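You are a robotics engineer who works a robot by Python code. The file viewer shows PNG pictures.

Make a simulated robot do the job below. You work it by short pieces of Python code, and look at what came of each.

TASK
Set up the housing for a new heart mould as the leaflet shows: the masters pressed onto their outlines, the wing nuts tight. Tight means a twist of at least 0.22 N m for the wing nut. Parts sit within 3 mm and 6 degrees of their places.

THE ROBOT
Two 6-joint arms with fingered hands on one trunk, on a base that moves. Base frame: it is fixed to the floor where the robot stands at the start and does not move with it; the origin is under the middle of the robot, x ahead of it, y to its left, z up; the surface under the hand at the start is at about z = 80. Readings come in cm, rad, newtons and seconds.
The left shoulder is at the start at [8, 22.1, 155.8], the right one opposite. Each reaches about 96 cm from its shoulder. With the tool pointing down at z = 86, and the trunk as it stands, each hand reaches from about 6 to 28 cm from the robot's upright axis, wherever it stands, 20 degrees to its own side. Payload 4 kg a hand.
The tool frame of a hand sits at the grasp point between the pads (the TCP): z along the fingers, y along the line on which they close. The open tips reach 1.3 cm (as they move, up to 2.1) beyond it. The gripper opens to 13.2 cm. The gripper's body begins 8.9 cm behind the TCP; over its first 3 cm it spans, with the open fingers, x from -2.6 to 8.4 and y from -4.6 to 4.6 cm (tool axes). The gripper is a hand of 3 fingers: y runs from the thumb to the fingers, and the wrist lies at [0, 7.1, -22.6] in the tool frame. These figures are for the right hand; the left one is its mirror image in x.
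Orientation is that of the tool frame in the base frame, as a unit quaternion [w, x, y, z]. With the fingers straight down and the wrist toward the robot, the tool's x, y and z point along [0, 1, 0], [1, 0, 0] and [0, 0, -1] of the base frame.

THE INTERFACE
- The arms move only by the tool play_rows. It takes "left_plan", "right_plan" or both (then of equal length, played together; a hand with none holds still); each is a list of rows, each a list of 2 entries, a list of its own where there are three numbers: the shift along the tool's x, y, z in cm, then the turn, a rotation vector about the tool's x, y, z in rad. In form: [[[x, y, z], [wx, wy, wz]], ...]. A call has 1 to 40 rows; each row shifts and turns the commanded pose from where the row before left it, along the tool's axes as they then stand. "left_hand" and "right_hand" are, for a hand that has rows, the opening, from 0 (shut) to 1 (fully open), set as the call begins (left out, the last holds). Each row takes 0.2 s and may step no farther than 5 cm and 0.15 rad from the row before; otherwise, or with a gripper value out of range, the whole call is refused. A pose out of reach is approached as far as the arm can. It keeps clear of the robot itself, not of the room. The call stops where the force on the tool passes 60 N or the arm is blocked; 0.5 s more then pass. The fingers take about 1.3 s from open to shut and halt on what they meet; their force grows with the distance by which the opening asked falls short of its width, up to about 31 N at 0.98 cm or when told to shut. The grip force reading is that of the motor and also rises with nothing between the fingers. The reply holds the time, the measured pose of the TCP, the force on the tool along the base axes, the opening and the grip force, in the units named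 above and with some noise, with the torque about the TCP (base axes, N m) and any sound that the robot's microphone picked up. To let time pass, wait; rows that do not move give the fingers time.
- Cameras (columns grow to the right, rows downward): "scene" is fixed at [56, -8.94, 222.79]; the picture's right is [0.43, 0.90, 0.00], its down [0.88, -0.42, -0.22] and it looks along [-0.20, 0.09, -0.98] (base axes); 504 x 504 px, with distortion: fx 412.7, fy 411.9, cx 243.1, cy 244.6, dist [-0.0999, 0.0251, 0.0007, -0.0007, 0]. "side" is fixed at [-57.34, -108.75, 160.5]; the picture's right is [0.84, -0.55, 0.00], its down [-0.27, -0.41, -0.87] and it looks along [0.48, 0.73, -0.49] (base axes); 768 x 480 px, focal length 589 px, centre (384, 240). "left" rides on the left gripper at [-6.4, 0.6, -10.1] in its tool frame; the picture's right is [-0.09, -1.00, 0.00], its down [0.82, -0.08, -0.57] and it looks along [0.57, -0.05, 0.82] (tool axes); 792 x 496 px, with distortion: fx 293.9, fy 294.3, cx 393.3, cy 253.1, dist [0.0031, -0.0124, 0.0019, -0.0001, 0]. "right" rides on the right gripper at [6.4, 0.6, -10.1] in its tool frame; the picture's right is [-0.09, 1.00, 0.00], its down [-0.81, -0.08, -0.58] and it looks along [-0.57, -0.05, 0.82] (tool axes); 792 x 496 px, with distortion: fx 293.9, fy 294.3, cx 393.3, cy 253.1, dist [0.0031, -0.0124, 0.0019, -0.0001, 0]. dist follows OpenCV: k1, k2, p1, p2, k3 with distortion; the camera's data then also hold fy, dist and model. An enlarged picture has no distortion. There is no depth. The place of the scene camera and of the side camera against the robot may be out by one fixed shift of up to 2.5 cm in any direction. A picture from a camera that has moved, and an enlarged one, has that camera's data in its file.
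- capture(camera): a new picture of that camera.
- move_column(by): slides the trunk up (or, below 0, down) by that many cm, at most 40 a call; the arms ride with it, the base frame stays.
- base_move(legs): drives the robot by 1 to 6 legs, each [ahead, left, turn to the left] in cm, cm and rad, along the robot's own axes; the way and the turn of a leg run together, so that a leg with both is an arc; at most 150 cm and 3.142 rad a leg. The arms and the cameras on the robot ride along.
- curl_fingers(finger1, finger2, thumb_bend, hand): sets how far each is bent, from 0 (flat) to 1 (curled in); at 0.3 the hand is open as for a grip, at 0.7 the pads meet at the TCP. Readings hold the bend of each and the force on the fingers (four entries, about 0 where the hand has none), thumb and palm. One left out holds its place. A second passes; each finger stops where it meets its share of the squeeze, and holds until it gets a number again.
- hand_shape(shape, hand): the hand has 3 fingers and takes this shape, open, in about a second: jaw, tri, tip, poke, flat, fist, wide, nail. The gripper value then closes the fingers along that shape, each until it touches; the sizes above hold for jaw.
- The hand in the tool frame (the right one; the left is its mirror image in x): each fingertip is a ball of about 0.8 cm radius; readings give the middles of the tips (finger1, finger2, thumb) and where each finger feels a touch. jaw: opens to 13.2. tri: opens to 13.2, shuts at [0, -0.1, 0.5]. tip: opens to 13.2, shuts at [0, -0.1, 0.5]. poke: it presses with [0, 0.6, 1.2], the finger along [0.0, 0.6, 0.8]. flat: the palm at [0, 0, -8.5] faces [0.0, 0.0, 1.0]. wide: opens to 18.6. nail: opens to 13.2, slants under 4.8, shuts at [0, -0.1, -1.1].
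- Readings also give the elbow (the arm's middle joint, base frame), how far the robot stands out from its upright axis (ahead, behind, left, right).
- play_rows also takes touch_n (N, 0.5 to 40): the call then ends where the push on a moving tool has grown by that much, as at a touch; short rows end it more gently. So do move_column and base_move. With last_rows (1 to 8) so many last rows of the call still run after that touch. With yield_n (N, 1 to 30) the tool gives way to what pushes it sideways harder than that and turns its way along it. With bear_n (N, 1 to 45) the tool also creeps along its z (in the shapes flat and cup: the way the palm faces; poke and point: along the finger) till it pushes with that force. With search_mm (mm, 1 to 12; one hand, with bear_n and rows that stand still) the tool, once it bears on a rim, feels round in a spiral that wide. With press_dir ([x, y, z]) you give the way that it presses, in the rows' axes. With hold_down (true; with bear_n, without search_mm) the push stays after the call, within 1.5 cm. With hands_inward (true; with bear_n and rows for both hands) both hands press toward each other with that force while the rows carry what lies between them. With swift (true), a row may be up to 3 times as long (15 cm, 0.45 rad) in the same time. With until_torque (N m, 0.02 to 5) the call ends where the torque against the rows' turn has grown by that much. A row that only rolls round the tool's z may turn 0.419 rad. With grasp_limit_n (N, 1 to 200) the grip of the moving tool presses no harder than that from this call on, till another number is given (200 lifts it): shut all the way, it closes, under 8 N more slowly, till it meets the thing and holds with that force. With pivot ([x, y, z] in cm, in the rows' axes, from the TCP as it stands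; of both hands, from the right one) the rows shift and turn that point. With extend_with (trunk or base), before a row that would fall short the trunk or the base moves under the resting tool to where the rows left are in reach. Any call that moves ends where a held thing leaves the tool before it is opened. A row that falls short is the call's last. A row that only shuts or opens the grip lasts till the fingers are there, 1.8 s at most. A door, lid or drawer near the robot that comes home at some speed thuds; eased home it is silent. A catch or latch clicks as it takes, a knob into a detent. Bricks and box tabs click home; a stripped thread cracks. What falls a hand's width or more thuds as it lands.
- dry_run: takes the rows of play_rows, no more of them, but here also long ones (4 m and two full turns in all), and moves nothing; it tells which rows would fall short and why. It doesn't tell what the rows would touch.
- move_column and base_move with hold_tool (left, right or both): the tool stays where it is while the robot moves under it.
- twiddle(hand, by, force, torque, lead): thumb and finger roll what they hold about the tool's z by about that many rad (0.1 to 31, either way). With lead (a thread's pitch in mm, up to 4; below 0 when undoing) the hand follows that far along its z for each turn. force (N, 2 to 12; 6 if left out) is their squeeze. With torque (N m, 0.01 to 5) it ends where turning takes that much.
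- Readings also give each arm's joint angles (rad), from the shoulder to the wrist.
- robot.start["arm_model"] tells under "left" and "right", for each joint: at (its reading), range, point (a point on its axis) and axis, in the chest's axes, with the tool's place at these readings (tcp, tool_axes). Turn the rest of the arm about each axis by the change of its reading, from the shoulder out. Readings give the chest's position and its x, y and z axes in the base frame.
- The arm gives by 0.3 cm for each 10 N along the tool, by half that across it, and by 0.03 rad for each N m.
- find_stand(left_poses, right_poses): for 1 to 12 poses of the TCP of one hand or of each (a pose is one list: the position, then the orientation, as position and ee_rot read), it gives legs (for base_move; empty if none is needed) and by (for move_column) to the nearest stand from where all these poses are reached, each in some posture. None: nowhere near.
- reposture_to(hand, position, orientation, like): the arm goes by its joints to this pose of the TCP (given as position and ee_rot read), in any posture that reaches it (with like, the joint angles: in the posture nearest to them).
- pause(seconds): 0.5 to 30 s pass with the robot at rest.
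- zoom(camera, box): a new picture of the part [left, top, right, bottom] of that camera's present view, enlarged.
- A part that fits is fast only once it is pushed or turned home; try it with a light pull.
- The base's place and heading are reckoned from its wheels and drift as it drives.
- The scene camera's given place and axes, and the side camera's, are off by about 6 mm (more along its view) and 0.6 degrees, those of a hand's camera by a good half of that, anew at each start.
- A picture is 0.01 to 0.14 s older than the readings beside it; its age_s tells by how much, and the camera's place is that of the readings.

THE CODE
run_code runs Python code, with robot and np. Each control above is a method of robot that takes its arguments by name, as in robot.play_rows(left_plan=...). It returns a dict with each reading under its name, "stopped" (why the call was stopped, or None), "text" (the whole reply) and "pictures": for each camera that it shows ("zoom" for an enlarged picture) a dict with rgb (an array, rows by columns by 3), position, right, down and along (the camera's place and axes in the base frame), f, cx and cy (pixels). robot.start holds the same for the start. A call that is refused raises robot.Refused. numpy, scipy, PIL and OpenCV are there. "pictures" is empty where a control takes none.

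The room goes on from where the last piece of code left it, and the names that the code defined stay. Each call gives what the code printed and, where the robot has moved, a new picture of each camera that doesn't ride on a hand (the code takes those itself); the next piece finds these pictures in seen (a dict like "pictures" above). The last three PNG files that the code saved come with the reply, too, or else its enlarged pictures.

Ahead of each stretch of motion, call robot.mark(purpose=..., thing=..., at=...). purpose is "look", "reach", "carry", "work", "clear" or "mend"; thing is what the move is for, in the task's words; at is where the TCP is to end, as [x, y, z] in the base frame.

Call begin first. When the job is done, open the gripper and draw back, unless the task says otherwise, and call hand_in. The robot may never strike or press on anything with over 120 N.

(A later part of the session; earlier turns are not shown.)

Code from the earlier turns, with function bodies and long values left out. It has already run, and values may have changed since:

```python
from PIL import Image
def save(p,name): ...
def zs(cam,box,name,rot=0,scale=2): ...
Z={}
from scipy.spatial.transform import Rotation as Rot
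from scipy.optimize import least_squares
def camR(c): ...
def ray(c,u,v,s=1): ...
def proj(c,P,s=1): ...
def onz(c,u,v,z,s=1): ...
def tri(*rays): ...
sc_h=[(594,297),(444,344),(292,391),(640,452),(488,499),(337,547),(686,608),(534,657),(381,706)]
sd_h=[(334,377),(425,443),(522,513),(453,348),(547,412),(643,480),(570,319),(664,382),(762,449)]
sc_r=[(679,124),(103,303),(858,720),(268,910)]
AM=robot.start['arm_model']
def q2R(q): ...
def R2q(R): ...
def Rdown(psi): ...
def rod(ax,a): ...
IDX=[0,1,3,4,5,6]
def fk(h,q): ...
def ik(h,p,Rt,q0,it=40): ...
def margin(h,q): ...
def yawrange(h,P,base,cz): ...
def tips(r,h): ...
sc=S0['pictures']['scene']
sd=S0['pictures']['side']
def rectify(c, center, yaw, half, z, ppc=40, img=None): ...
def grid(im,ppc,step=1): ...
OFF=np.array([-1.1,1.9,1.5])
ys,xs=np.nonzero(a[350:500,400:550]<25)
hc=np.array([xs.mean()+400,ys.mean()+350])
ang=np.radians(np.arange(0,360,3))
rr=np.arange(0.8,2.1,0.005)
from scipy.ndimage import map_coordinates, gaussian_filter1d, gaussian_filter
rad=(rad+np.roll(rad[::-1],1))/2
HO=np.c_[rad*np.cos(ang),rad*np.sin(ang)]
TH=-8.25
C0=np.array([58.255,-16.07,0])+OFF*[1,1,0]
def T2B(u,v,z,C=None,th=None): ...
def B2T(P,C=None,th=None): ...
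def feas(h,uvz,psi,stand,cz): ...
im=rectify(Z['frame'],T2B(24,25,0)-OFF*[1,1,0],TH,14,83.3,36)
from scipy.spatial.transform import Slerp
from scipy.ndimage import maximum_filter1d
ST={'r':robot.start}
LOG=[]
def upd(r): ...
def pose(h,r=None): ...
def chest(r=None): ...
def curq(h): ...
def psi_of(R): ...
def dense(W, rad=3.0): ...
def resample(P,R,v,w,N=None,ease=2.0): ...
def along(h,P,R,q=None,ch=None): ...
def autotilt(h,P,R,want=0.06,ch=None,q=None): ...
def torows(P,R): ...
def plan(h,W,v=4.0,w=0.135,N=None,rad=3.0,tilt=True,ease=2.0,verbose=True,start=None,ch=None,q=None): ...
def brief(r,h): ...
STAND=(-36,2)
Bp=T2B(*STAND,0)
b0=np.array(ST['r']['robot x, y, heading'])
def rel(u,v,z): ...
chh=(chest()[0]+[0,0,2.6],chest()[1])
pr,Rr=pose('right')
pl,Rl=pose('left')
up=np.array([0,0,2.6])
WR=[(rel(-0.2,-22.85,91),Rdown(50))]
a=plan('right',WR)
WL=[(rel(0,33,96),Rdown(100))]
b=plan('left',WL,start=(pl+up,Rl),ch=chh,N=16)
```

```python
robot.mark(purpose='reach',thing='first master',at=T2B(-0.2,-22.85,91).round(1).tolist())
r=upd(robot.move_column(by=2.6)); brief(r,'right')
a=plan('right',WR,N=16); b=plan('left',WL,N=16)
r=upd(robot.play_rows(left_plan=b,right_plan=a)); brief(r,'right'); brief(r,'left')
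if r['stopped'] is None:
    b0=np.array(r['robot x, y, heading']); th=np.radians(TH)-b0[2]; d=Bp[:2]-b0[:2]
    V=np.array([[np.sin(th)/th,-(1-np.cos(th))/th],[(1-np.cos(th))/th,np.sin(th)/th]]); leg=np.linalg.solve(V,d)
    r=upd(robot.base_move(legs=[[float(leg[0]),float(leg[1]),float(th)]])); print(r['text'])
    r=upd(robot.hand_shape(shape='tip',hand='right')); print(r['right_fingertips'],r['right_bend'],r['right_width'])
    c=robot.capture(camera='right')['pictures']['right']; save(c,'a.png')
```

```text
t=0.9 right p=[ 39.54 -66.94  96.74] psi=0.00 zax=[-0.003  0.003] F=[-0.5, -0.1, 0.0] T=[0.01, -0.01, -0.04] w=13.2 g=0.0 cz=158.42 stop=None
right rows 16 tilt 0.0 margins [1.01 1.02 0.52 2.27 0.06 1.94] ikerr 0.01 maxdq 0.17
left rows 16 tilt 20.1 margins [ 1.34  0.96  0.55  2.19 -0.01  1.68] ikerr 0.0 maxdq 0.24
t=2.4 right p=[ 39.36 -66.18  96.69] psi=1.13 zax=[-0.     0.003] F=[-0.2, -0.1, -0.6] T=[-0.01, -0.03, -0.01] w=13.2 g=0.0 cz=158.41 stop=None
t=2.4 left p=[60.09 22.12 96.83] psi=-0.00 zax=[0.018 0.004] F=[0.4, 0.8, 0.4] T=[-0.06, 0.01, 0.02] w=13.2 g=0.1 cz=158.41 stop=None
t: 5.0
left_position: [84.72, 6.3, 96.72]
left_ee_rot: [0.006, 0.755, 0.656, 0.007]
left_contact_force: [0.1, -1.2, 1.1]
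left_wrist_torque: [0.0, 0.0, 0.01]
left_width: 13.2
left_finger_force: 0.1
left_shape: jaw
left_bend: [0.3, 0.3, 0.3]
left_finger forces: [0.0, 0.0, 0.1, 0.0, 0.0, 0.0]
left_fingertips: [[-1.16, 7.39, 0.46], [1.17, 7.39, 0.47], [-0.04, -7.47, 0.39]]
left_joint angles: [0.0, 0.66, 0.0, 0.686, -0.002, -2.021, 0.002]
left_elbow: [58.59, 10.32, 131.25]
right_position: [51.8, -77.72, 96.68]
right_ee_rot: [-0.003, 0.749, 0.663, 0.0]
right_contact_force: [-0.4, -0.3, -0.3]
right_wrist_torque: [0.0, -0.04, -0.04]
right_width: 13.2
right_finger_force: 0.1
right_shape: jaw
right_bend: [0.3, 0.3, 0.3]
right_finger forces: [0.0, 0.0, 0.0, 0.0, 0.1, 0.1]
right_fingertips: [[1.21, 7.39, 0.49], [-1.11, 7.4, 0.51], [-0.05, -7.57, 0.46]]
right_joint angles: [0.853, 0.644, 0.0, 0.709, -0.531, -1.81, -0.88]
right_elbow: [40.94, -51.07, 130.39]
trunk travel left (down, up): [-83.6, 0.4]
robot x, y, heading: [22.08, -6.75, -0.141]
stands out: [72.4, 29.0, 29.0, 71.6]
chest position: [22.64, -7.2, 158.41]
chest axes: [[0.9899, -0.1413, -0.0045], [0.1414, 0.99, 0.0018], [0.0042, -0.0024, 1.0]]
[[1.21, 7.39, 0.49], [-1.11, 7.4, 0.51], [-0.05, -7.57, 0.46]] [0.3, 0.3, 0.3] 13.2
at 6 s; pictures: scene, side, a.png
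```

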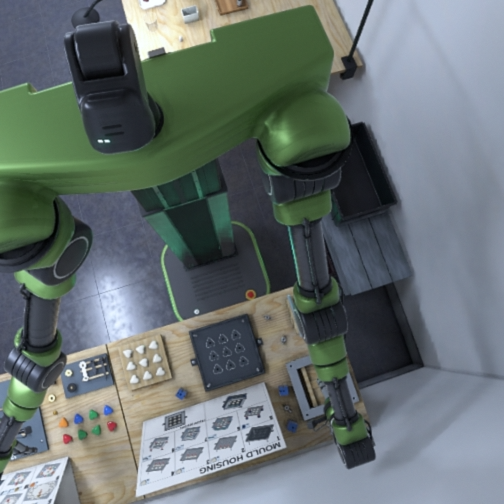

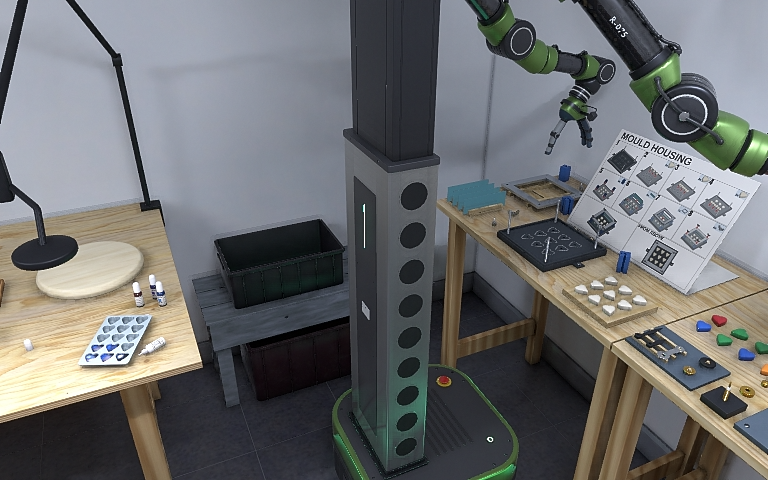

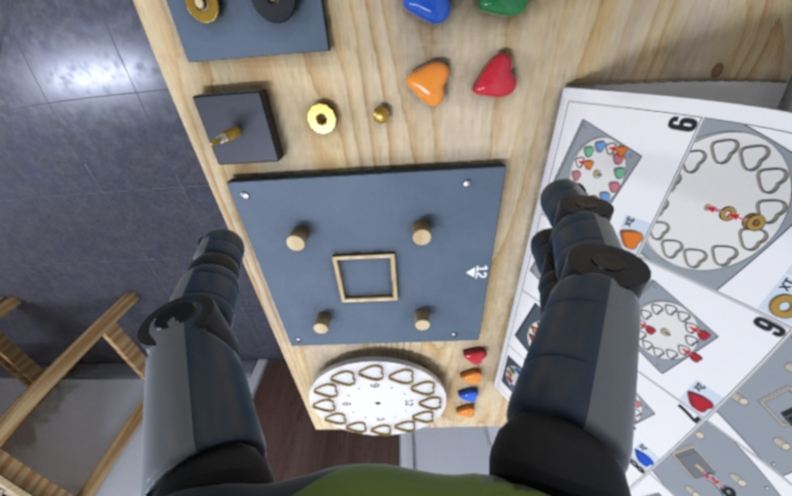

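```python
def upd(r):
    ST['r']=r; LOG.append({k:v for k,v in r.items() if k!='pictures'}); return r
class Halt(Exception): pass
def extra(r):
    return [l for l in r['text'].split('\n') if l.split(':')[0] not in ('t','trunk travel left (down, up)','robot x, y, heading','stands out','chest position','chest axes') and not l.startswith(('left_','right_'))]
def go(h,W,hand=None,tol=0.6,check=True,v=4.0,w=0.135,N=None,rad=3.0,tilt=True,ease=2.0,still=0,verbose=False,**kw):
    rows=plan(h,W,v=v,w=w,N=N,rad=rad,tilt=tilt,ease=ease,verbose=verbose)+[[[0,0,0],[0,0,0]]]*still
    if check:
        t=robot.dry_run(**{h+'_plan':rows})['text']
        if 'every row is in reach' not in t: print(t); raise Halt('dry run')
    args={h+'_plan':rows}; 
    if hand is not None: args[h+'_hand']=float(hand)
    r=upd(robot.play_rows(**args,**kw)); brief(r,h)
    e=extra(r)
    if e: print('   ',e)
    if tol is not None:
        p,R=pose(h); d=np.linalg.norm(p-W[-1][0]); da=Rot.from_matrix(R.T@W[-1][1]).magnitude()
        if r['stopped'] or d>tol or da>0.04: raise Halt(f'ended {d:.2f} cm {da:.3f} rad off; {r["stopped"]}')
    return r
PIC={}
def cap(cam,name=None):
    r=robot.capture(camera=cam); c=dict(r['pictures'][cam]); c['cam']=cam
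    if name: PIC[name]=c
    return c
def zoom(cam,box,name=None):
    r=robot.zoom(camera=cam,box=[int(round(b)) for b in box]); c=dict(r['pictures']['zoom']); c['cam']=cam
    if name: PIC[name]=c
    return c
print(extra(LOG[-1]) if 'text' in LOG[-1] else '')
save(cap('left','Lframe'),'b.png')
robot.mark(purpose='reach',thing='first master',at=T2B(-0.2,-22.85,90).round(1).tolist())
r=go('right',[(T2B(-0.2,-22.85,90),Rdown(50+TH))],hand=0.29,verbose=True)
print(r['right_fingertips'],r['right_bend'])
save(cap('right','Rb0'),'a.png')
p=pose('right')[0]; uv=proj(sd,p-OFF+[0,0,3])[0]
save(zoom('side',[uv[0]-80,uv[1]-50,uv[0]+80,uv[1]+50]),'c.png')
```

```text
right rows 13 tilt 0.0 margins [1.02 1.02 0.61 2.27 0.08 1.95] ikerr 0.01 maxdq 0.17
t=9.7 right p=[ 53.95 -36.61  90.07] psi=41.43 zax=[-0.003 -0.001] F=[-0.4, 0.5, 0.0] T=[0.02, 0.03, 0.03] w=3.9 g=0.2 cz=158.44 stop=None
    ["right joints allow a turn about the tool's z of: [0.175, -2.094]"]
[[1.19, 2.72, 0.49], [-1.23, 2.71, 0.47], [0.0, -2.83, 0.39]] [0.59, 0.59, 0.58]
at 10 s; pictures: scene, side, b.png, a.png, c.png
```

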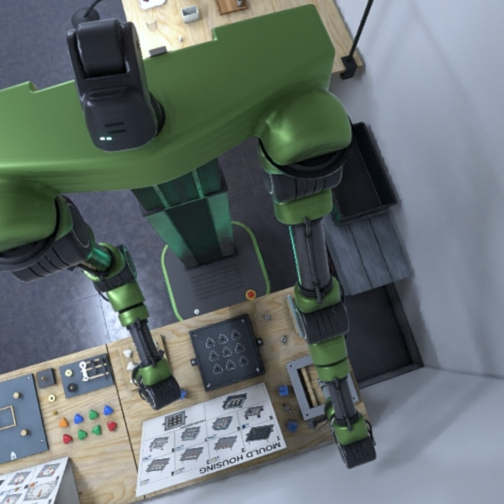

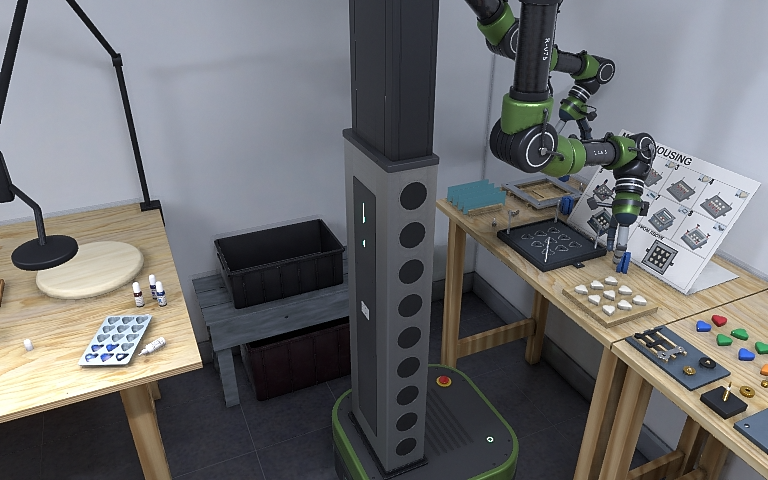

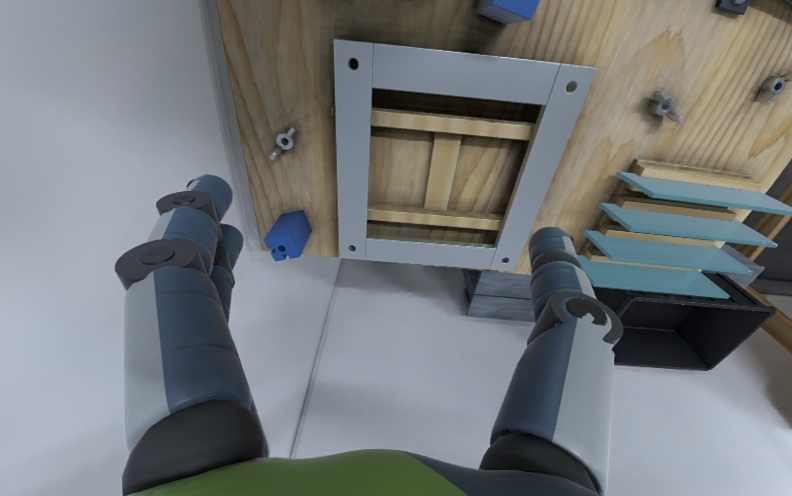

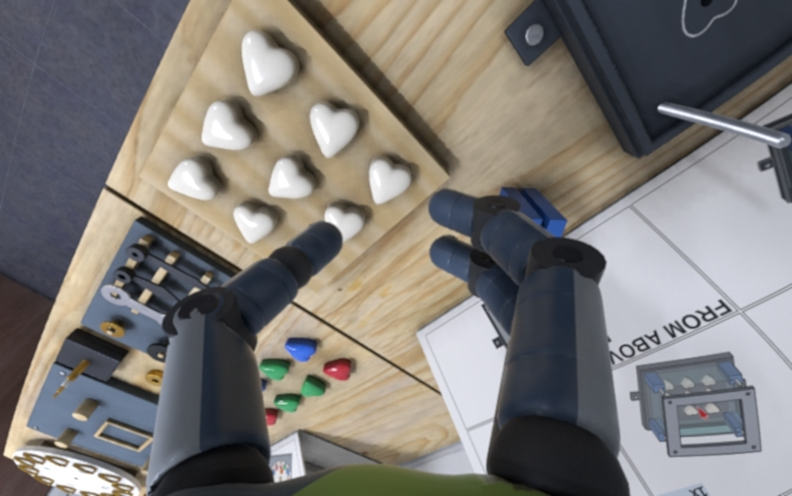

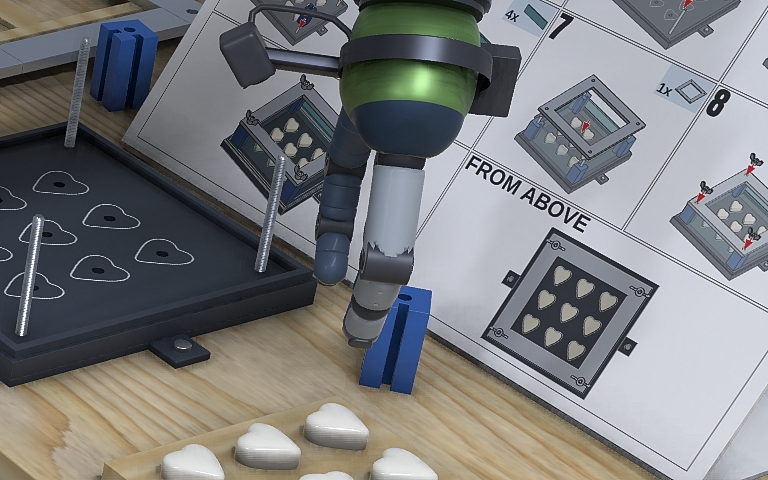

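```python
c=PIC['Rb0']; p,R=pose('right')
def ontool(c,u,v,x,p,R,s=1):
    o,d=ray(c,u,v,s); o=R.T@(o-p); d=R.T@d; return o+d*(x-o[0])/d[0]
for n,uv,x in [('f1tip',(450,209),1.2),('f1 dip',(497,206),2.2),('f1 pip',(567,256),2.3),('f2tip',(447,254),-1.2),('thumb tip',(324,240),0),('th ip',(288,265),0),('th pip',(198,308),1.2)]: print(n,ontool(c,*uv,x,p,R))
print(proj(c,tips(ST['r'],'right')))
from scipy.optimize import linprog
from scipy.interpolate import interp1d
HD=interp1d(np.r_[np.arange(0,360,3),360],np.vstack([HO,HO[:1]]),axis=0,kind='cubic')(np.arange(0,360,1.0))
HD=gaussian_filter1d(HD,2,axis=0,mode='wrap')
def rot2(a):
    a=np.radians(a); return np.array([[np.cos(a),-np.sin(a)],[np.sin(a),np.cos(a)]])
def contact(phi,lat,sgn,rb=0.8):
    Y=rot2(phi)[:,0];X=rot2(phi)[:,1]; dx=HD@X-lat; ok=np.abs(dx)<rb
    if not ok.any(): return None
    s=sgn*(HD@Y)+np.sqrt(np.clip(rb*rb-dx*dx,0,None)); s[~ok]=-9; i=s.argmax(); ctr=lat*X+sgn*s[i]*Y
    return s[i],HD[i],(HD[i]-ctr)/rb
def grasp(phi,lat):
    cs=[contact(phi,lat+1.2,1),contact(phi,lat-1.2,1),contact(phi,lat,-1)]
    if any(k is None for k in cs): return None
    Y=rot2(phi)[:,0]
    for mu in (0.02,0.1,0.2,0.3,0.45,0.6,1.0):
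        A=[]
        for s,pt,n in cs:
            for sg in (1,-1):
                f=n+sg*mu*np.array([-n[1],n[0]]); A.append([f[0],f[1],pt[0]*f[1]-pt[1]*f[0],f@Y])
        A=np.array(A).T; Aeq=np.vstack([A[:3],A[3]*[1,1,0,0,0,0],A[3]*[0,0,1,1,0,0]])
        if linprog(np.zeros(6),A_eq=Aeq,b_eq=[0,0,0,-1,-1]).status==0: break
    return cs,mu
def balls(phi,lat,sf,st):
    Y=rot2(phi)[:,0];X=rot2(phi)[:,1]; return np.array([(lat+1.2)*X+sf*Y,(lat-1.2)*X+sf*Y,lat*X-st*Y])
def clear(B,others):
    if not others: return np.full(3,9.)
    Pn=np.vstack([np.array(o[:2])+HD[::3]@rot2(o[2]).T for o in others]); return np.linalg.norm(B[:,None]-Pn[None],axis=2).min(1)-0.8
nb=[(4.5,0,0),(4.5,4.5,0),(4.5,-4.5,0),(0,4.5,0)]; nb2=nb[:3]+[(0,-4.5,0)]
for phi in list(range(-180,-100,10))+list(range(-100,-20,8)):
    for lat in np.arange(-0.8,0.81,0.2):
        g=grasp(phi,lat)
        if g is None: continue
        cs,mu=g; s=[k[0] for k in cs]
        if abs(s[0]-s[1])>0.3 or mu>0.3: continue
        B=balls(phi,lat,max(s[:2])+0.2,s[2]+0.2)
        print(phi,round(lat,1),'s',np.round(s,2),'mu',mu,'ny',np.round([k[2]@rot2(phi)[:,0] for k in cs],2),'clrL',clear(B,nb).round(2),'clrR',clear(B,nb2).round(2))
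```

```text
f1tip [ 1.2    1.943 -0.045]
f1 dip [ 2.2    3.016 -2.031]
f1 pip [ 2.3    3.722 -4.826]
f2tip [-1.2    1.926  0.405]
thumb tip [ 0.    -3.249  0.406]
th ip [ 0.    -4.32  -1.195]
th pip [ 1.2   -5.415 -4.499]
[[467.857 201.401]
 [464.815 252.367]
 [333.714 239.432]]
-150 -0.4 s [1.82 1.98 2.42] mu 0.3 ny [-0.89 -0.61  1.  ] clrL [3.74 3.01 0.77] clrR [1.11 3.51 0.77]
-140 -0.4 s [1.82 2.04 2.45] mu 0.2 ny [-0.96 -0.81  0.99] clrL [3.59 3.47 0.59] clrR [0.73 3.1  1.23]
-130 -0.4 s [1.88 1.96 2.43] mu 0.3 ny [-0.97 -0.91  0.97] clrL [3.26 3.75 0.16] clrR [0.42 2.69 1.64]
-130 -0.2 s [1.82 2.03 2.46] mu 0.2 ny [-0.97 -0.97  0.99] clrL [3.16 3.86 0.34] clrR [0.21 2.47 1.49]
-130 -0.0 s [1.77 2.06 2.48] mu 0.2 ny [-0.95 -1.    1.  ] clrL [2.97 3.93 0.52] clrR [0.01 2.27 1.29]
-120 -0.0 s [1.86 1.88 2.46] mu 0.2 ny [-0.95 -0.99  0.99] clrL [2.57 4.03 0.11] clrR [-0.09  1.91  1.65]
-120 0.2 s [1.79 1.91 2.46] mu 0.2 ny [-0.92 -0.99  1.  ] clrL [2.37 4.   0.28] clrR [-0.24  1.72  1.55]
-120 0.4 s [1.7  1.93 2.44] mu 0.3 ny [-0.87 -1.    0.99] clrL [2.17 3.88 0.46] clrR [-0.39  1.54  1.36]
-110 -0.0 s [1.97 1.74 2.39] mu 0.3 ny [-0.96 -0.97  0.98] clrL [ 2.23  4.05 -0.17] clrR [-0.21  1.44  1.86]
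-110 0.2 s [1.9  1.79 2.42] mu 0.2 ny [-0.91 -0.97  1.  ] clrL [ 2.06  3.84 -0.07] clrR [-0.22  1.33  1.75]
-110 0.4 s [1.8  1.85 2.42] mu 0.2 ny [-0.86 -0.95  1.  ] clrL [1.9  3.66 0.06] clrR [-0.22  1.2   1.67]
-110 0.6 s [1.66 1.9  2.4 ] mu 0.3 ny [-0.77 -0.98  0.98] clrL [1.69 3.54 0.23] clrR [-0.3   1.01  1.6 ]
-100 0.2 s [1.99 1.74 2.34] mu 0.2 ny [-0.91 -0.92  0.99] clrL [ 1.8   3.7  -0.23] clrR [-0.1   0.88  2.03]
-100 0.4 s [1.87 1.82 2.35] mu 0.2 ny [-0.81 -0.93  1.  ] clrL [ 1.72  3.47 -0.19] clrR [0.05 0.83 1.89]
-100 0.6 s [1.7  1.89 2.35] mu 0.3 ny [-0.72 -0.94  1.  ] clrL [ 1.55  3.32 -0.1 ] clrR [0.08 0.69 1.77]
-92 0.4 s [1.89 1.83 2.28] mu 0.2 ny [-0.8  -0.86  1.  ] clrL [ 1.49  3.3  -0.23] clrR [0.34 0.56 2.14]
-92 0.6 s [1.7  1.94 2.29] mu 0.2 ny [-0.67 -0.89  1.  ] clrL [ 1.41  3.15 -0.23] clrR [0.4  0.43 1.99]
-84 0.4 s [1.89 1.88 2.2 ] mu 0.2 ny [-0.73 -0.84  0.99] clrL [ 1.13  3.09 -0.14] clrR [0.69 0.35 2.44]
-76 0.2 s [2.03 1.79 2.1 ] mu 0.3 ny [-0.77 -0.79  0.98] clrL [1.01 2.93 0.15] clrR [0.81 0.06 2.94]
-76 0.4 s [1.82 1.95 2.12] mu 0.2 ny [-0.61 -0.79  1.  ] clrL [0.8  2.85 0.01] clrR [0.8  0.1  2.74]
-68 0.2 s [1.96 1.89 2.03] mu 0.1 ny [-0.68 -0.72  1.  ] clrL [0.6  2.68 0.39] clrR [ 0.6  -0.03  3.15]
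-60 -0.0 s [2.06 1.79 1.99] mu 0.1 ny [-0.73 -0.67  1.  ] clrL [0.47 2.41 0.81] clrR [ 0.47 -0.26  3.42]
-60 0.2 s [1.82 1.98 1.99] mu 0.2 ny [-0.58 -0.75  1.  ] clrL [0.26 2.39 0.64] clrR [ 0.26 -0.12  3.31]
-52 -0.0 s [1.92 1.9  2.  ] mu 0.2 ny [-0.62 -0.67  0.99] clrL [0.09 2.27 1.08] clrR [ 0.09 -0.17  3.59]
-44 -0.2 s [1.99 1.79 2.06] mu 0.3 ny [-0.68 -0.6   0.98] clrL [-0.01  2.01  1.56] clrR [-0.01 -0.3   3.88]
-44 -0.0 s [1.74 2.02 2.03] mu 0.2 ny [-0.57 -0.72  0.99] clrL [-0.22  1.97  1.37] clrR [-0.22 -0.16  3.76]
at 10 s; pictures: none, as the robot has not moved
```

```python
POSES={}
def zp(cam,box,name,fn=None,s=1):
    c=zoom(cam,box,name); 
    if cam in('left','right'): POSES[name]=pose(cam)
    if fn:
        im=Image.fromarray(c['rgb'])
        if s!=1: im=im.resize((int(im.width*s),int(im.height*s)),Image.LANCZOS)
        im.save(fn)
    return c
POSES['Rb0']=pose('right'); POSES['Lframe']=pose('left')
c=zp('right',[295,150,515,288],'Rb0_tips','a.png',1.5)
c=zp('right',[125,0,525,250],'Rb0_board','b.png',1.5)
c=zp('right',[492,0,792,188],'Rb0_plate','c.png',1.5)
print({k:v for k,v in c.items() if k!='rgb'})
print(proj(PIC['Rb0_tips'],tips(ST['r'],'right'),1.5))
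```

```text
{'position': array([ 49.97, -31.63, 100.13]), 'right': array([ 0.807,  0.59 , -0.004]), 'down': array([ 0.485, -0.66 ,  0.574]), 'along': array([ 0.337, -0.465, -0.819]), 'f': 613.6, 'cx': -203.4, 'cy': 634.1, 'age_s': 0.136, 'cam': 'right'}
[[933.241 279.546]
 [916.582 554.273]
 [209.624 484.661]]
at 10 s; pictures: a.png, b.png, c.png
```

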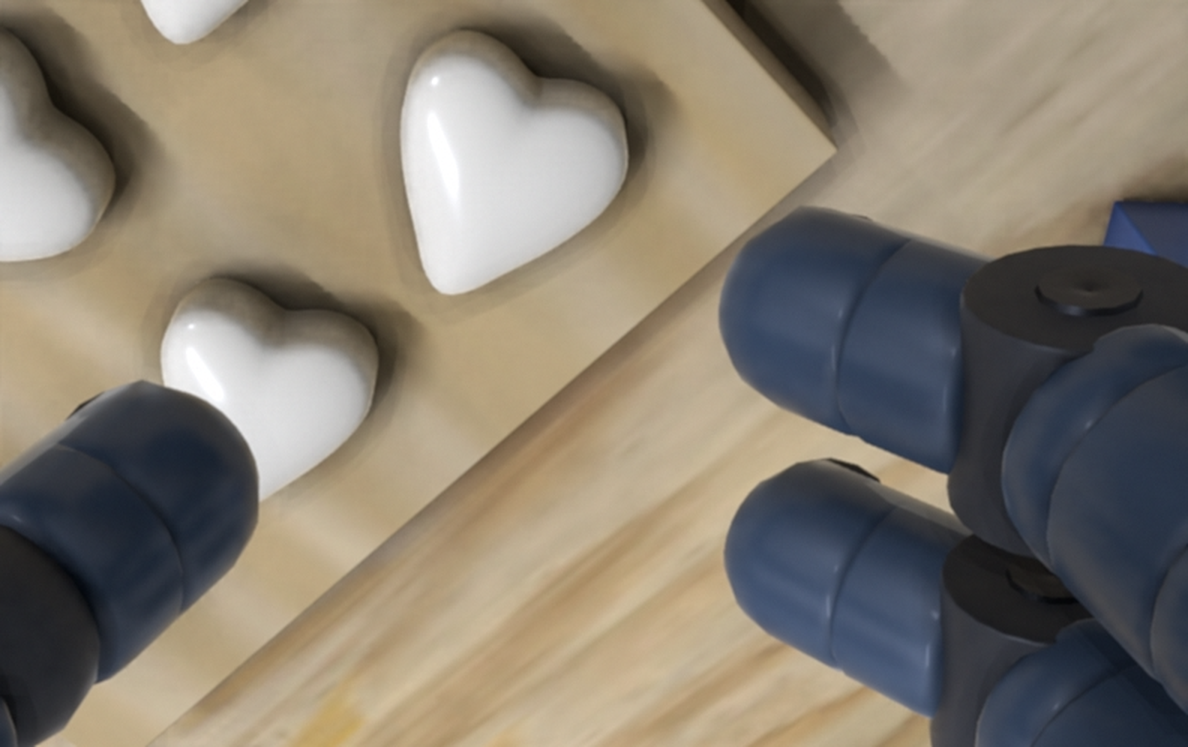

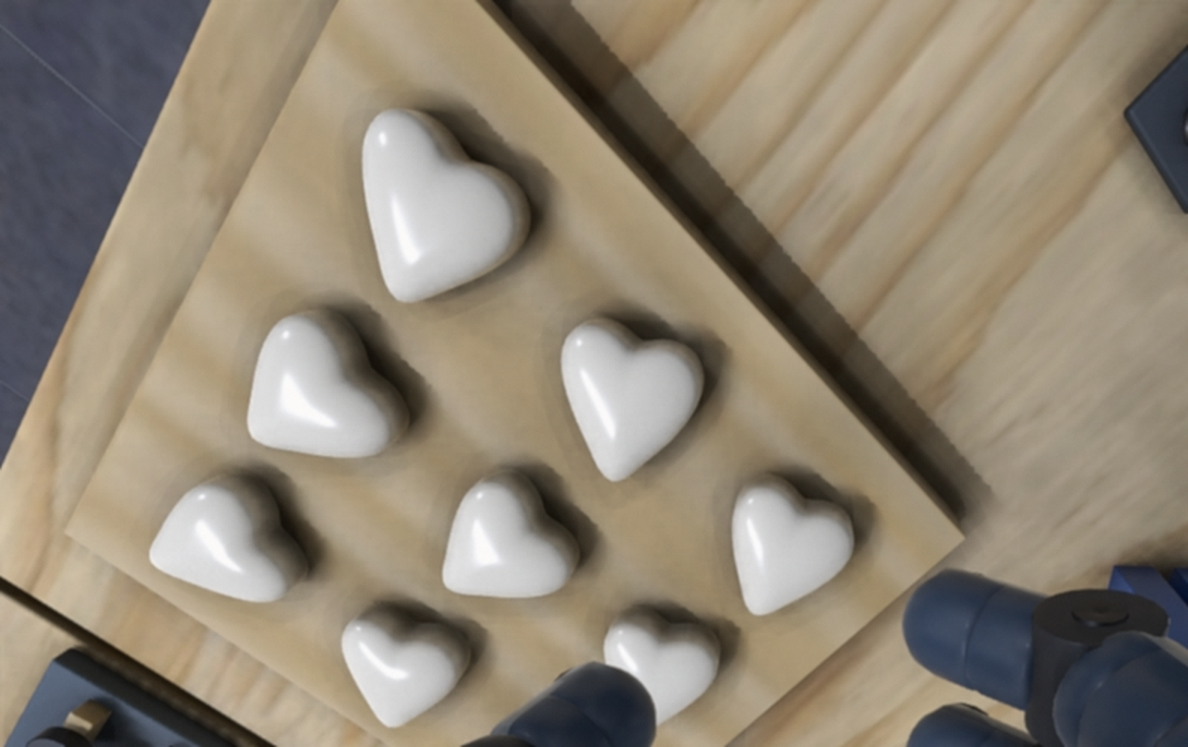

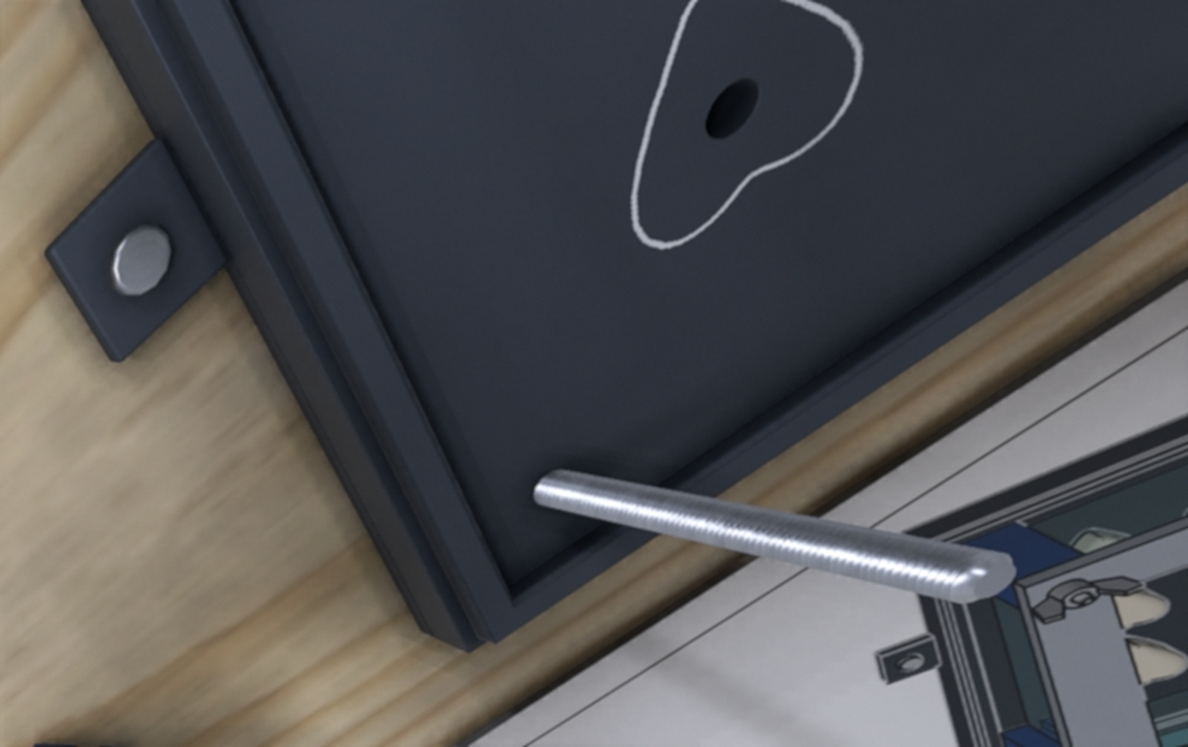

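```python
rs=[robot.capture(camera='right') for _ in range(8)]
print('pos sd',np.std([r['right_position'] for r in rs],0),'q sd',np.std([r['right_ee_rot'] for r in rs],0),'cam',np.std([r['pictures']['right']['position'] for r in rs],0),np.std([r['pictures']['right']['along'] for r in rs],0), rs[-1]['t'])
print(rs[0]['right_ee_rot'],rs[0]['pictures']['right']['along'].tolist())
for k in Z:
    Z[k]=dict(Z[k]); Z[k]['cam']='side' if k.startswith('s_') else 'scene'; PIC[k]=Z[k]
def blob(c,u,v,r,s=1,dark=True):
    # centroid of a dark spot near (u,v) given in display px; returns native px
    u=(u+0.5)/s-0.5; v=(v+0.5)/s-0.5; r=r/s; g=c['rgb'].astype(float).mean(2); yy,xx=np.mgrid[:g.shape[0],:g.shape[1]]
    for _ in range(3):
        d=np.hypot(xx-u,yy-v); bg=np.median(g[(d>r*0.85)&(d<r)]); m=d<r*0.9
        w=(bg-g[m]) if dark else (g[m]-bg); pk=np.percentile(w,95); w=np.clip((w-0.15*pk)/(0.25*pk),0,1)
        u,v=(xx[m]*w).sum()/w.sum(),(yy[m]*w).sum()/w.sum()
    return u,v
OBS=[]  # (pic, point, u, v, sigma) native px
def ob(pic,pt,u,v,s=1,sig=1.2):
    OBS.append((pic,pt,(u+0.5)/s-0.5,(v+0.5)/s-0.5,sig))
HN=[(i,j) for i in(-1,0,1) for j in (1,0,-1)]
for n,a,b in zip(HN,sc_h,sd_h):
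    ob('plate',('hole',)+n,*blob(PIC['plate'],*a,24,2),sig=0.3)
    if n!=(-1,-1): ob('s_plate',('hole',)+n,*blob(PIC['s_plate'],*b,19,1.5),sig=0.5)
RN=[(-1,1),(-1,-1),(1,1),(1,-1)]
for n,a,b,cc in zip(RN,sc_r,[(186,142),(532,379),(620,47),(988,267)],[(164,347),(498,597),(590,246),(947,479)]):
    ob('plate',('rodtop',)+n,*a,2); ob('s_plate',('rodtop',)+n,*b,1.5); ob('s_plate',('rodbot',)+n,*cc,1.5)
ob('plate','tabR',98,622,2); ob('s_plate','tabR',800,620,1.5); ob('Rb0_plate','tabR',142,260,1.5,2)
ob('Rb0_plate',('hole',1,-1),732,108,1.5,1.5); ob('Rb0_plate',('rodbot',1,-1),554,489,1.5,2); ob('Rb0_plate',('rodtop',1,-1),992,576,1.5,4)
for n,a,b in [((-1,1),(682,146),(116,391)),((-1,-1),(184,298),(519,704)),((1,-1),(303,814),(975,556)),((1,1),(809,657),(549,265))]:
    ob('hearts',('board',)+n,*a,2); ob('s_hearts',('board',)+n,*b,1.5)
ob('Rb0_board',('board',1,1),964,538,1.5,1.5); ob('Rb0_board',('board',-1,-1),65,531,1.5,2); ob('Rb0_tips',('board',1,1),836,150,1.5,2)
for n,a,b,cc in zip([(-1,1),(-1,-1),(1,1),(1,-1)],[(655,105),(210,257),(829,580),(373,740)],[(154,309),(443,487),(516,233),(820,400)],[(505.5,260),(571,87),(352,248),(353,63.5)]):
    ob('frame',('fh',)+n,*a,2); ob('s_frame',('fh',)+n,*b,1.5); ob('Lframe',('fh',)+n,*cc,1,0.8)
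ob('walls','nut1',112,500,2); ob('s_walls','nut1',580,606,1.5); ob('walls','nut2',304,766,2); ob('s_walls','nut2',750,519,1.5)
ob('frame','post2',144,499,2); ob('s_frame','post2',703,433,1.5); ob('frame','post4',884,798,2); ob('s_frame','post4',682,148,1.5); ob('hearts','post1',909,851,2); ob('s_hearts','post1',678,79,1.5)
ob('Lframe','post4',281.5,249,1,1.0)
PAR={'shift':OFF.copy(),'scene':np.zeros(6),'side':np.zeros(6),'left':np.zeros(6),'right':np.zeros(6),
 'plate':np.array([C0[0],C0[1],81.5,TH,4.5,8.25,7.2]),'board':np.array([*T2B(-4.7,-27.35,81.5),TH,7.5]),'frame':np.array([*T2B(19.05,27.6,81.9),-7.3,8.25])}
def cc_(c,P=None,extra6=None):
    P=P or PAR; d=dict(c); o=P[c['cam']] if extra6 is None else P[c['cam']]+extra6; R=camR(c)
    pos=np.array(c['position'],float)+R@o[:3]+(P['shift'] if c['cam'] in('scene','side') else 0); R=R@Rot.from_rotvec(o[3:]).as_matrix()
    d.update(position=pos,right=R[:,0],down=R[:,1],along=R[:,2]); return d
def K(name): return cc_(PIC[name],extra6=PAR.get('n_'+name))
def ptpos(n,P=None):
    P=P or PAR
    if isinstance(n,str): return P[n]
    if n[0]=='hole': q=P['plate']; return T2B(n[1]*q[4],n[2]*q[4],q[2],q,q[3])
    if n[0]=='rodbot': q=P['plate']; return T2B(n[1]*q[5],n[2]*q[5],q[2],q,q[3])
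    if n[0]=='rodtop': q=P['plate']; return T2B(n[1]*q[5],n[2]*q[5],q[2]+q[6],q,q[3])
    if n[0]=='board': q=P['board']; return T2B(n[1]*q[4],n[2]*q[4],q[2],q,q[3])
    if n[0]=='bhole': q=P['board']; return T2B(n[1]*4.5,n[2]*4.5,q[2],q,q[3])
    if n[0]=='fh': q=P['frame']; return T2B(n[1]*q[4],n[2]*q[4],q[2],q,q[3])
    if n[0]=='fix': return np.array(n[1:4])
EXTRA=[]; NS=np.array([.03,.03,.03,.001,.001,.001])
def ba(show=True):
    for o in OBS:
        if isinstance(o[1],str) and o[1] not in PAR:
            PAR[o[1]]=tri(*[ray(K(x[0]),x[2],x[3]) for x in OBS if x[1]==o[1]])[0]
        if PIC[o[0]]['cam'] in('left','right') and 'n_'+o[0] not in PAR: PAR['n_'+o[0]]=np.zeros(6)
    keys=list(PAR); sz=[len(PAR[k]) for k in keys]; x0=np.concatenate([PAR[k] for k in keys]); pics=sorted({o[0] for o in OBS})
    grp={p:[o for o in OBS if o[0]==p] for p in pics}
    def un(x): return dict(zip(keys,np.split(x,np.cumsum(sz)[:-1])))
    def res(x,split=False):
        P=un(x); out=[]
        for p in pics:
            g=grp[p]; uv=proj(cc_(PIC[p],P,P.get('n_'+p)),[ptpos(o[1],P) for o in g]); out.append(((uv-[o[2:4] for o in g])/np.array([o[4] for o in g])[:,None]).ravel())
        if split: return out
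        out+=[P['shift']/2.0]+[P[k]/[.45,.45,.8,.008,.008,.008] for k in('scene','side')]+[P[k]/[.3,.3,.4,.005,.005,.005] for k in('left','right')]
        out+=[P[k]/NS for k in keys if k.startswith('n_')]+[np.atleast_1d(f(P)) for f in EXTRA]
        return np.concatenate(out)
    s=least_squares(res,x0,loss='soft_l1',f_scale=2.5,x_scale='jac',max_nfev=40); PAR.update(un(s.x))
    sdv=un(np.sqrt(np.diag(np.linalg.pinv(s.jac.T@s.jac))))
    if show:
        for k in keys:
            if not k.startswith('n_'): print(k,PAR[k].round(4),'+-',sdv[k].round(3))
        print({p:round(float(np.sqrt((e**2).mean())),1) for p,e in zip(pics,res(s.x,True))})
    return sdv
EXTRA.append(lambda P:(P['frame'][4]-P['plate'][5])/0.01)
EXTRA.append(lambda P:(P['plate'][4]-4.5)/0.01)
ba()
print(proj(K('Rb0_tips'),tips(ST['r'],'right'),1.5))
print('no drift fingertips in side/scene'); 
p=pose('right')[0]; uv=proj(cc_(dict(sd,cam='side')),p+[0,0,1.5])[0]
c=zp('side',[uv[0]-32,uv[1]-20,uv[0]+32,uv[1]+20],'s_rh2','a.png',1.5); print(proj(K('s_rh2'),tips(ST['r'],'right'),1.5))
```

```text
Traceback (most recent call last):
  File "code17", line 3, in <module>
    print('pos sd',np.std([r['right_position'] for r in rs],0),'q sd',np.std([r['right_ee_rot'] for r in rs],0),'cam',np.std([r['pictures']['right']['position'] for r in rs],0),np.std([r['pictures']['right']['along'] for r in rs],0), rs[-1]['t'])
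                           ~^^^^^^^^^^^^^^^^^^
KeyError: 'right_position'
at 10 s; pictures: none, as the robot has not moved
```

```python
print(rs[0].keys(), rs[0]['text'][:300])
print(np.array([np.r_[r['pictures']['right']['position'],r['pictures']['right']['along']] for r in rs]).tolist())
for k in Z:
    Z[k]=dict(Z[k]); Z[k]['cam']='side' if k.startswith('s_') else 'scene'; PIC[k]=Z[k]
def blob(c,u,v,r,s=1,dark=True):
    u=(u+0.5)/s-0.5; v=(v+0.5)/s-0.5; r=r/s; g=c['rgb'].astype(float).mean(2); yy,xx=np.mgrid[:g.shape[0],:g.shape[1]]
    for _ in range(3):
        d=np.hypot(xx-u,yy-v); bg=np.median(g[(d>r*0.85)&(d<r)]); m=d<r*0.9
        w=(bg-g[m]) if dark else (g[m]-bg); pk=np.percentile(w,95); w=np.clip((w-0.15*pk)/(0.25*pk),0,1)
        u,v=(xx[m]*w).sum()/w.sum(),(yy[m]*w).sum()/w.sum()
    return u,v
OBS=[]
def ob(pic,pt,u,v,s=1,sig=1.2):
    OBS.append((pic,pt,(u+0.5)/s-0.5,(v+0.5)/s-0.5,sig))
HN=[(i,j) for i in(-1,0,1) for j in (1,0,-1)]
for n,a,b in zip(HN,sc_h,sd_h):
    ob('plate',('hole',)+n,*blob(PIC['plate'],*a,24,2),sig=0.3)
    if n!=(-1,-1): ob('s_plate',('hole',)+n,*blob(PIC['s_plate'],*b,19,1.5),sig=0.5)
RN=[(-1,1),(-1,-1),(1,1),(1,-1)]
for n,a,b,cc in zip(RN,sc_r,[(186,142),(532,379),(620,47),(988,267)],[(164,347),(498,597),(590,246),(947,479)]):
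    ob('plate',('rodtop',)+n,*a,2); ob('s_plate',('rodtop',)+n,*b,1.5); ob('s_plate',('rodbot',)+n,*cc,1.5)
ob('plate','tabR',98,622,2); ob('s_plate','tabR',800,620,1.5); ob('Rb0_plate','tabR',142,260,1.5,2)
ob('Rb0_plate',('hole',1,-1),732,108,1.5,1.5); ob('Rb0_plate',('rodbot',1,-1),554,489,1.5,2); ob('Rb0_plate',('rodtop',1,-1),992,576,1.5,4)
for n,a,b in [((-1,1),(682,146),(116,391)),((-1,-1),(184,298),(519,704)),((1,-1),(303,814),(975,556)),((1,1),(809,657),(549,265))]:
    ob('hearts',('board',)+n,*a,2); ob('s_hearts',('board',)+n,*b,1.5)
ob('Rb0_board',('board',1,1),964,538,1.5,1.5); ob('Rb0_board',('board',-1,-1),65,531,1.5,2); ob('Rb0_tips',('board',1,1),836,150,1.5,2)
for n,a,b,cc in zip([(-1,1),(-1,-1),(1,1),(1,-1)],[(655,105),(210,257),(829,580),(373,740)],[(154,309),(443,487),(516,233),(820,400)],[(505.5,260),(571,87),(352,248),(353,63.5)]):
    ob('frame',('fh',)+n,*a,2); ob('s_frame',('fh',)+n,*b,1.5); ob('Lframe',('fh',)+n,*cc,1,0.8)
ob('walls','nut1',112,500,2); ob('s_walls','nut1',580,606,1.5); ob('walls','nut2',304,766,2); ob('s_walls','nut2',750,519,1.5)
ob('frame','post2',144,499,2); ob('s_frame','post2',703,433,1.5); ob('frame','post4',884,798,2); ob('s_frame','post4',682,148,1.5); ob('hearts','post1',909,851,2); ob('s_hearts','post1',678,79,1.5)
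ob('Lframe','post4',281.5,249,1,1.0)
PAR={'shift':OFF.copy(),'scene':np.zeros(6),'side':np.zeros(6),'left':np.zeros(6),'right':np.zeros(6),
 'plate':np.array([C0[0],C0[1],81.5,TH,4.5,8.25,7.2]),'board':np.array([*T2B(-4.7,-27.35,81.5),TH,7.5]),'frame':np.array([*T2B(19.05,27.6,81.9),-7.3,8.25])}
def cc_(c,P=None,extra6=None):
    P=P or PAR; d=dict(c); o=P[c['cam']] if extra6 is None else P[c['cam']]+extra6; R=camR(c)
    pos=np.array(c['position'],float)+R@o[:3]+(P['shift'] if c['cam'] in('scene','side') else 0); R=R@Rot.from_rotvec(o[3:]).as_matrix()
    d.update(position=pos,right=R[:,0],down=R[:,1],along=R[:,2]); return d
def K(name): return cc_(PIC[name],extra6=PAR.get('n_'+name))
def ptpos(n,P=None):
    P=P or PAR
    if isinstance(n,str): return P[n]
    if n[0]=='hole': q=P['plate']; return T2B(n[1]*q[4],n[2]*q[4],q[2],q,q[3])
    if n[0]=='rodbot': q=P['plate']; return T2B(n[1]*q[5],n[2]*q[5],q[2],q,q[3])
    if n[0]=='rodtop': q=P['plate']; return T2B(n[1]*q[5],n[2]*q[5],q[2]+q[6],q,q[3])
    if n[0]=='board': q=P['board']; return T2B(n[1]*q[4],n[2]*q[4],q[2],q,q[3])
    if n[0]=='bhole': q=P['board']; return T2B(n[1]*4.5,n[2]*4.5,q[2],q,q[3])
    if n[0]=='fh': q=P['frame']; return T2B(n[1]*q[4],n[2]*q[4],q[2],q,q[3])
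    if n[0]=='fix': return np.array(n[1:4])
EXTRA=[]; NS=np.array([.03,.03,.03,.001,.001,.001])
def ba(show=True):
    for o in OBS:
        if PIC[o[0]]['cam'] in('left','right') and 'n_'+o[0] not in PAR: PAR['n_'+o[0]]=np.zeros(6)
        if isinstance(o[1],str) and o[1] not in PAR:
            PAR[o[1]]=tri(*[ray(K(x[0]),x[2],x[3]) for x in OBS if x[1]==o[1]])[0]
    keys=list(PAR); sz=[len(PAR[k]) for k in keys]; x0=np.concatenate([PAR[k] for k in keys]); pics=sorted({o[0] for o in OBS})
    grp={p:[o for o in OBS if o[0]==p] for p in pics}
    def un(x): return dict(zip(keys,np.split(x,np.cumsum(sz)[:-1])))
    def res(x,split=False):
        P=un(x); out=[]
        for p in pics:
            g=grp[p]; uv=proj(cc_(PIC[p],P,P.get('n_'+p)),[ptpos(o[1],P) for o in g]); out.append(((uv-[o[2:4] for o in g])/np.array([o[4] for o in g])[:,None]).ravel())
        if split: return out
        out+=[P['shift']/2.0]+[P[k]/[.45,.45,.8,.008,.008,.008] for k in('scene','side')]+[P[k]/[.3,.3,.4,.005,.005,.005] for k in('left','right')]
        out+=[P[k]/NS for k in keys if k.startswith('n_')]+[np.atleast_1d(f(P)) for f in EXTRA]
        return np.concatenate(out)
    s=least_squares(res,x0,loss='soft_l1',f_scale=2.5,x_scale='jac',max_nfev=40); PAR.update(un(s.x))
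    sdv=un(np.sqrt(np.diag(np.linalg.pinv(s.jac.T@s.jac))))
    if show:
        for k in keys:
            if not k.startswith('n_'): print(k,PAR[k].round(4),'+-',sdv[k].round(3))
        print({p:round(float(np.sqrt((e**2).mean())),1) for p,e in zip(pics,res(s.x,True))})
    return sdv
EXTRA.append(lambda P:(P['frame'][4]-P['plate'][5])/0.01)
EXTRA.append(lambda P:(P['plate'][4]-4.5)/0.01)
ba()
print(proj(K('Rb0_tips'),tips(ST['r'],'right'),1.5))
p=pose('right')[0]; uv=proj(cc_(dict(sd,cam='side')),p+[0,0,1.5])[0]
c=zp('side',[uv[0]-32,uv[1]-20,uv[0]+32,uv[1]+20],'s_rh2','a.png',1.5); print(proj(K('s_rh2'),tips(ST['r'],'right'),1.5))
```

```text
dict_keys(['stopped', 'text', 'taken', 'pictures']) taken
[[49.97, -31.63, 100.13, 0.3365, -0.4654, -0.8187], [49.97, -31.63, 100.13, 0.3365, -0.4654, -0.8187], [49.97, -31.63, 100.13, 0.3365, -0.4654, -0.8187], [49.97, -31.63, 100.13, 0.3365, -0.4654, -0.8187], [49.97, -31.63, 100.13, 0.3365, -0.4654, -0.8187], [49.97, -31.63, 100.13, 0.3365, -0.4654, -0.8187], [49.97, -31.63, 100.13, 0.3365, -0.4654, -0.8187], [49.97, -31.63, 100.13, 0.3365, -0.4654, -0.8187]]
shift [-0.293  1.532 -0.648] +- [0.544 0.571 0.56 ]
scene [ 0.102 -0.266 -0.612  0.002 -0.001  0.009] +- [0.406 0.408 0.507 0.003 0.003 0.003]
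side [0.174 0.249 0.382 0.009 0.002 0.   ] +- [0.404 0.407 0.556 0.002 0.003 0.002]
left [ 0.091 -0.198 -0.563  0.001  0.001  0.002] +- [0.242 0.252 0.291 0.004 0.004 0.004]
right [ 0.273 -0.191 -0.018  0.003  0.001 -0.004] +- [0.25  0.258 0.276 0.004 0.003 0.003]
plate [ 57.566 -14.773  80.923  -8.689   4.502   8.203   7.132] +- [0.242 0.256 0.286 0.174 0.009 0.021 0.034]
board [ 48.799 -41.103  80.854  -8.852   7.456] +- [0.257 0.264 0.29  0.195 0.022]
frame [80.274  9.485 81.555 -7.737  8.204] +- [0.251 0.266 0.29  0.192 0.022]
tabR [ 55.806 -26.245  80.037] +- [0.248 0.258 0.295]
nut1 [53.095  2.679 80.306] +- [0.254 0.268 0.297]
nut2 [62.18   4.283 80.301] +- [0.254 0.266 0.297]
post2 [76.691 -3.3   84.377] +- [0.254 0.266 0.296]
post4 [95.532 14.393 84.382] +- [0.273 0.286 0.306]
post1 [ 63.19  -33.767  84.39 ] +- [0.256 0.261 0.293]
{'Lframe': 0.3, 'Rb0_board': 0.3, 'Rb0_plate': 0.5, 'Rb0_tips': 0.1, 'frame': 0.2, 'hearts': 0.3, 'plate': 0.2, 's_frame': 0.2, 's_hearts': 0.4, 's_plate': 0.5, 's_walls': 0.2, 'walls': 0.3}
[[894.608 312.373]
 [881.098 583.64 ]
 [174.194 512.012]]
[[447.654 390.077]
 [639.685 413.189]
 [571.291 600.129]]
at 10 s; pictures: a.png
```

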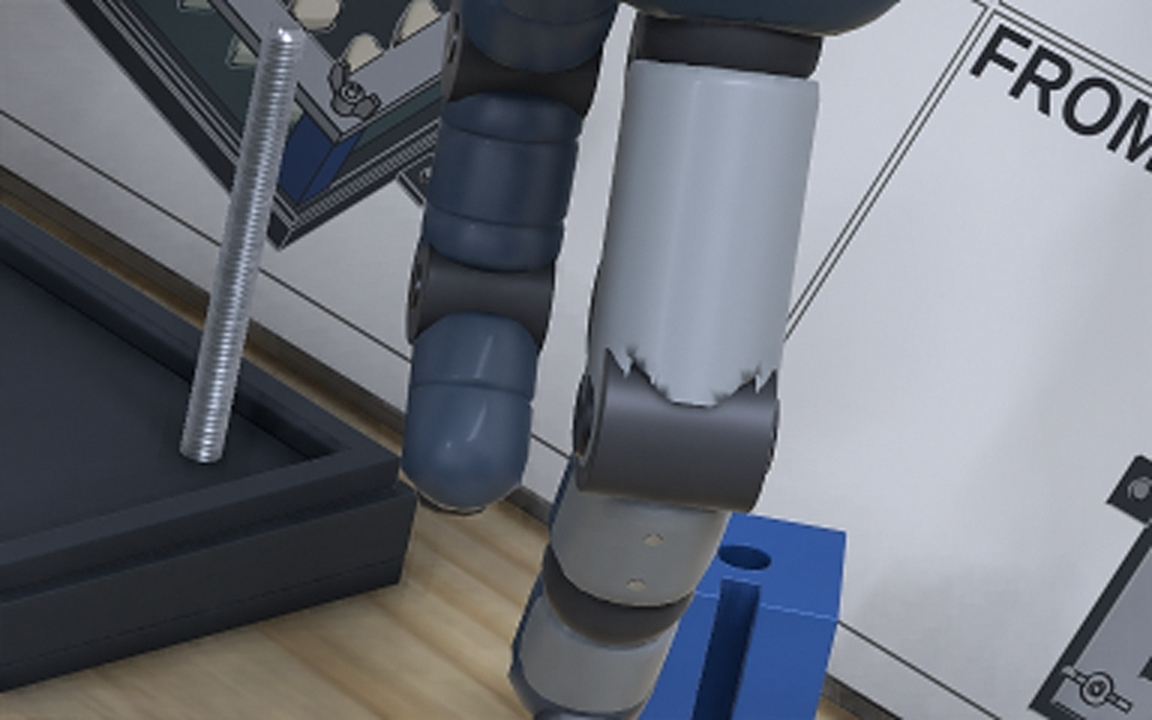

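```python
pl=pose('left')[0]; uv=proj(cc_(dict(sd,cam='side')),pl+[0,0,1])[0]
c=zp('side',[uv[0]-40,uv[1]-25,uv[0]+40,uv[1]+25],'s_lh2','a.png',1.5); print(proj(K('s_lh2'),tips(ST['r'],'left'),1.5))
c=zp('left',[140,140,300,240],'L_tipF','b.png',1.0); print(proj(K('L_tipF'),tips(ST['r'],'left'),1))
c=zp('left',[470,190,630,290],'L_tipT','c.png',1.0); print(proj(K('L_tipT'),tips(ST['r'],'left'),1))
```

```text
[[873.449 391.702]
 [798.901 358.825]
 [288.552 486.04 ]]
[[ 362.206  317.338]
 [ 429.838  547.703]
 [2049.682  562.238]]
[[-1267.498    70.38 ]
 [-1199.461   302.125]
 [  430.088   316.747]]
at 10 s; pictures: a.png, b.png, c.png
```

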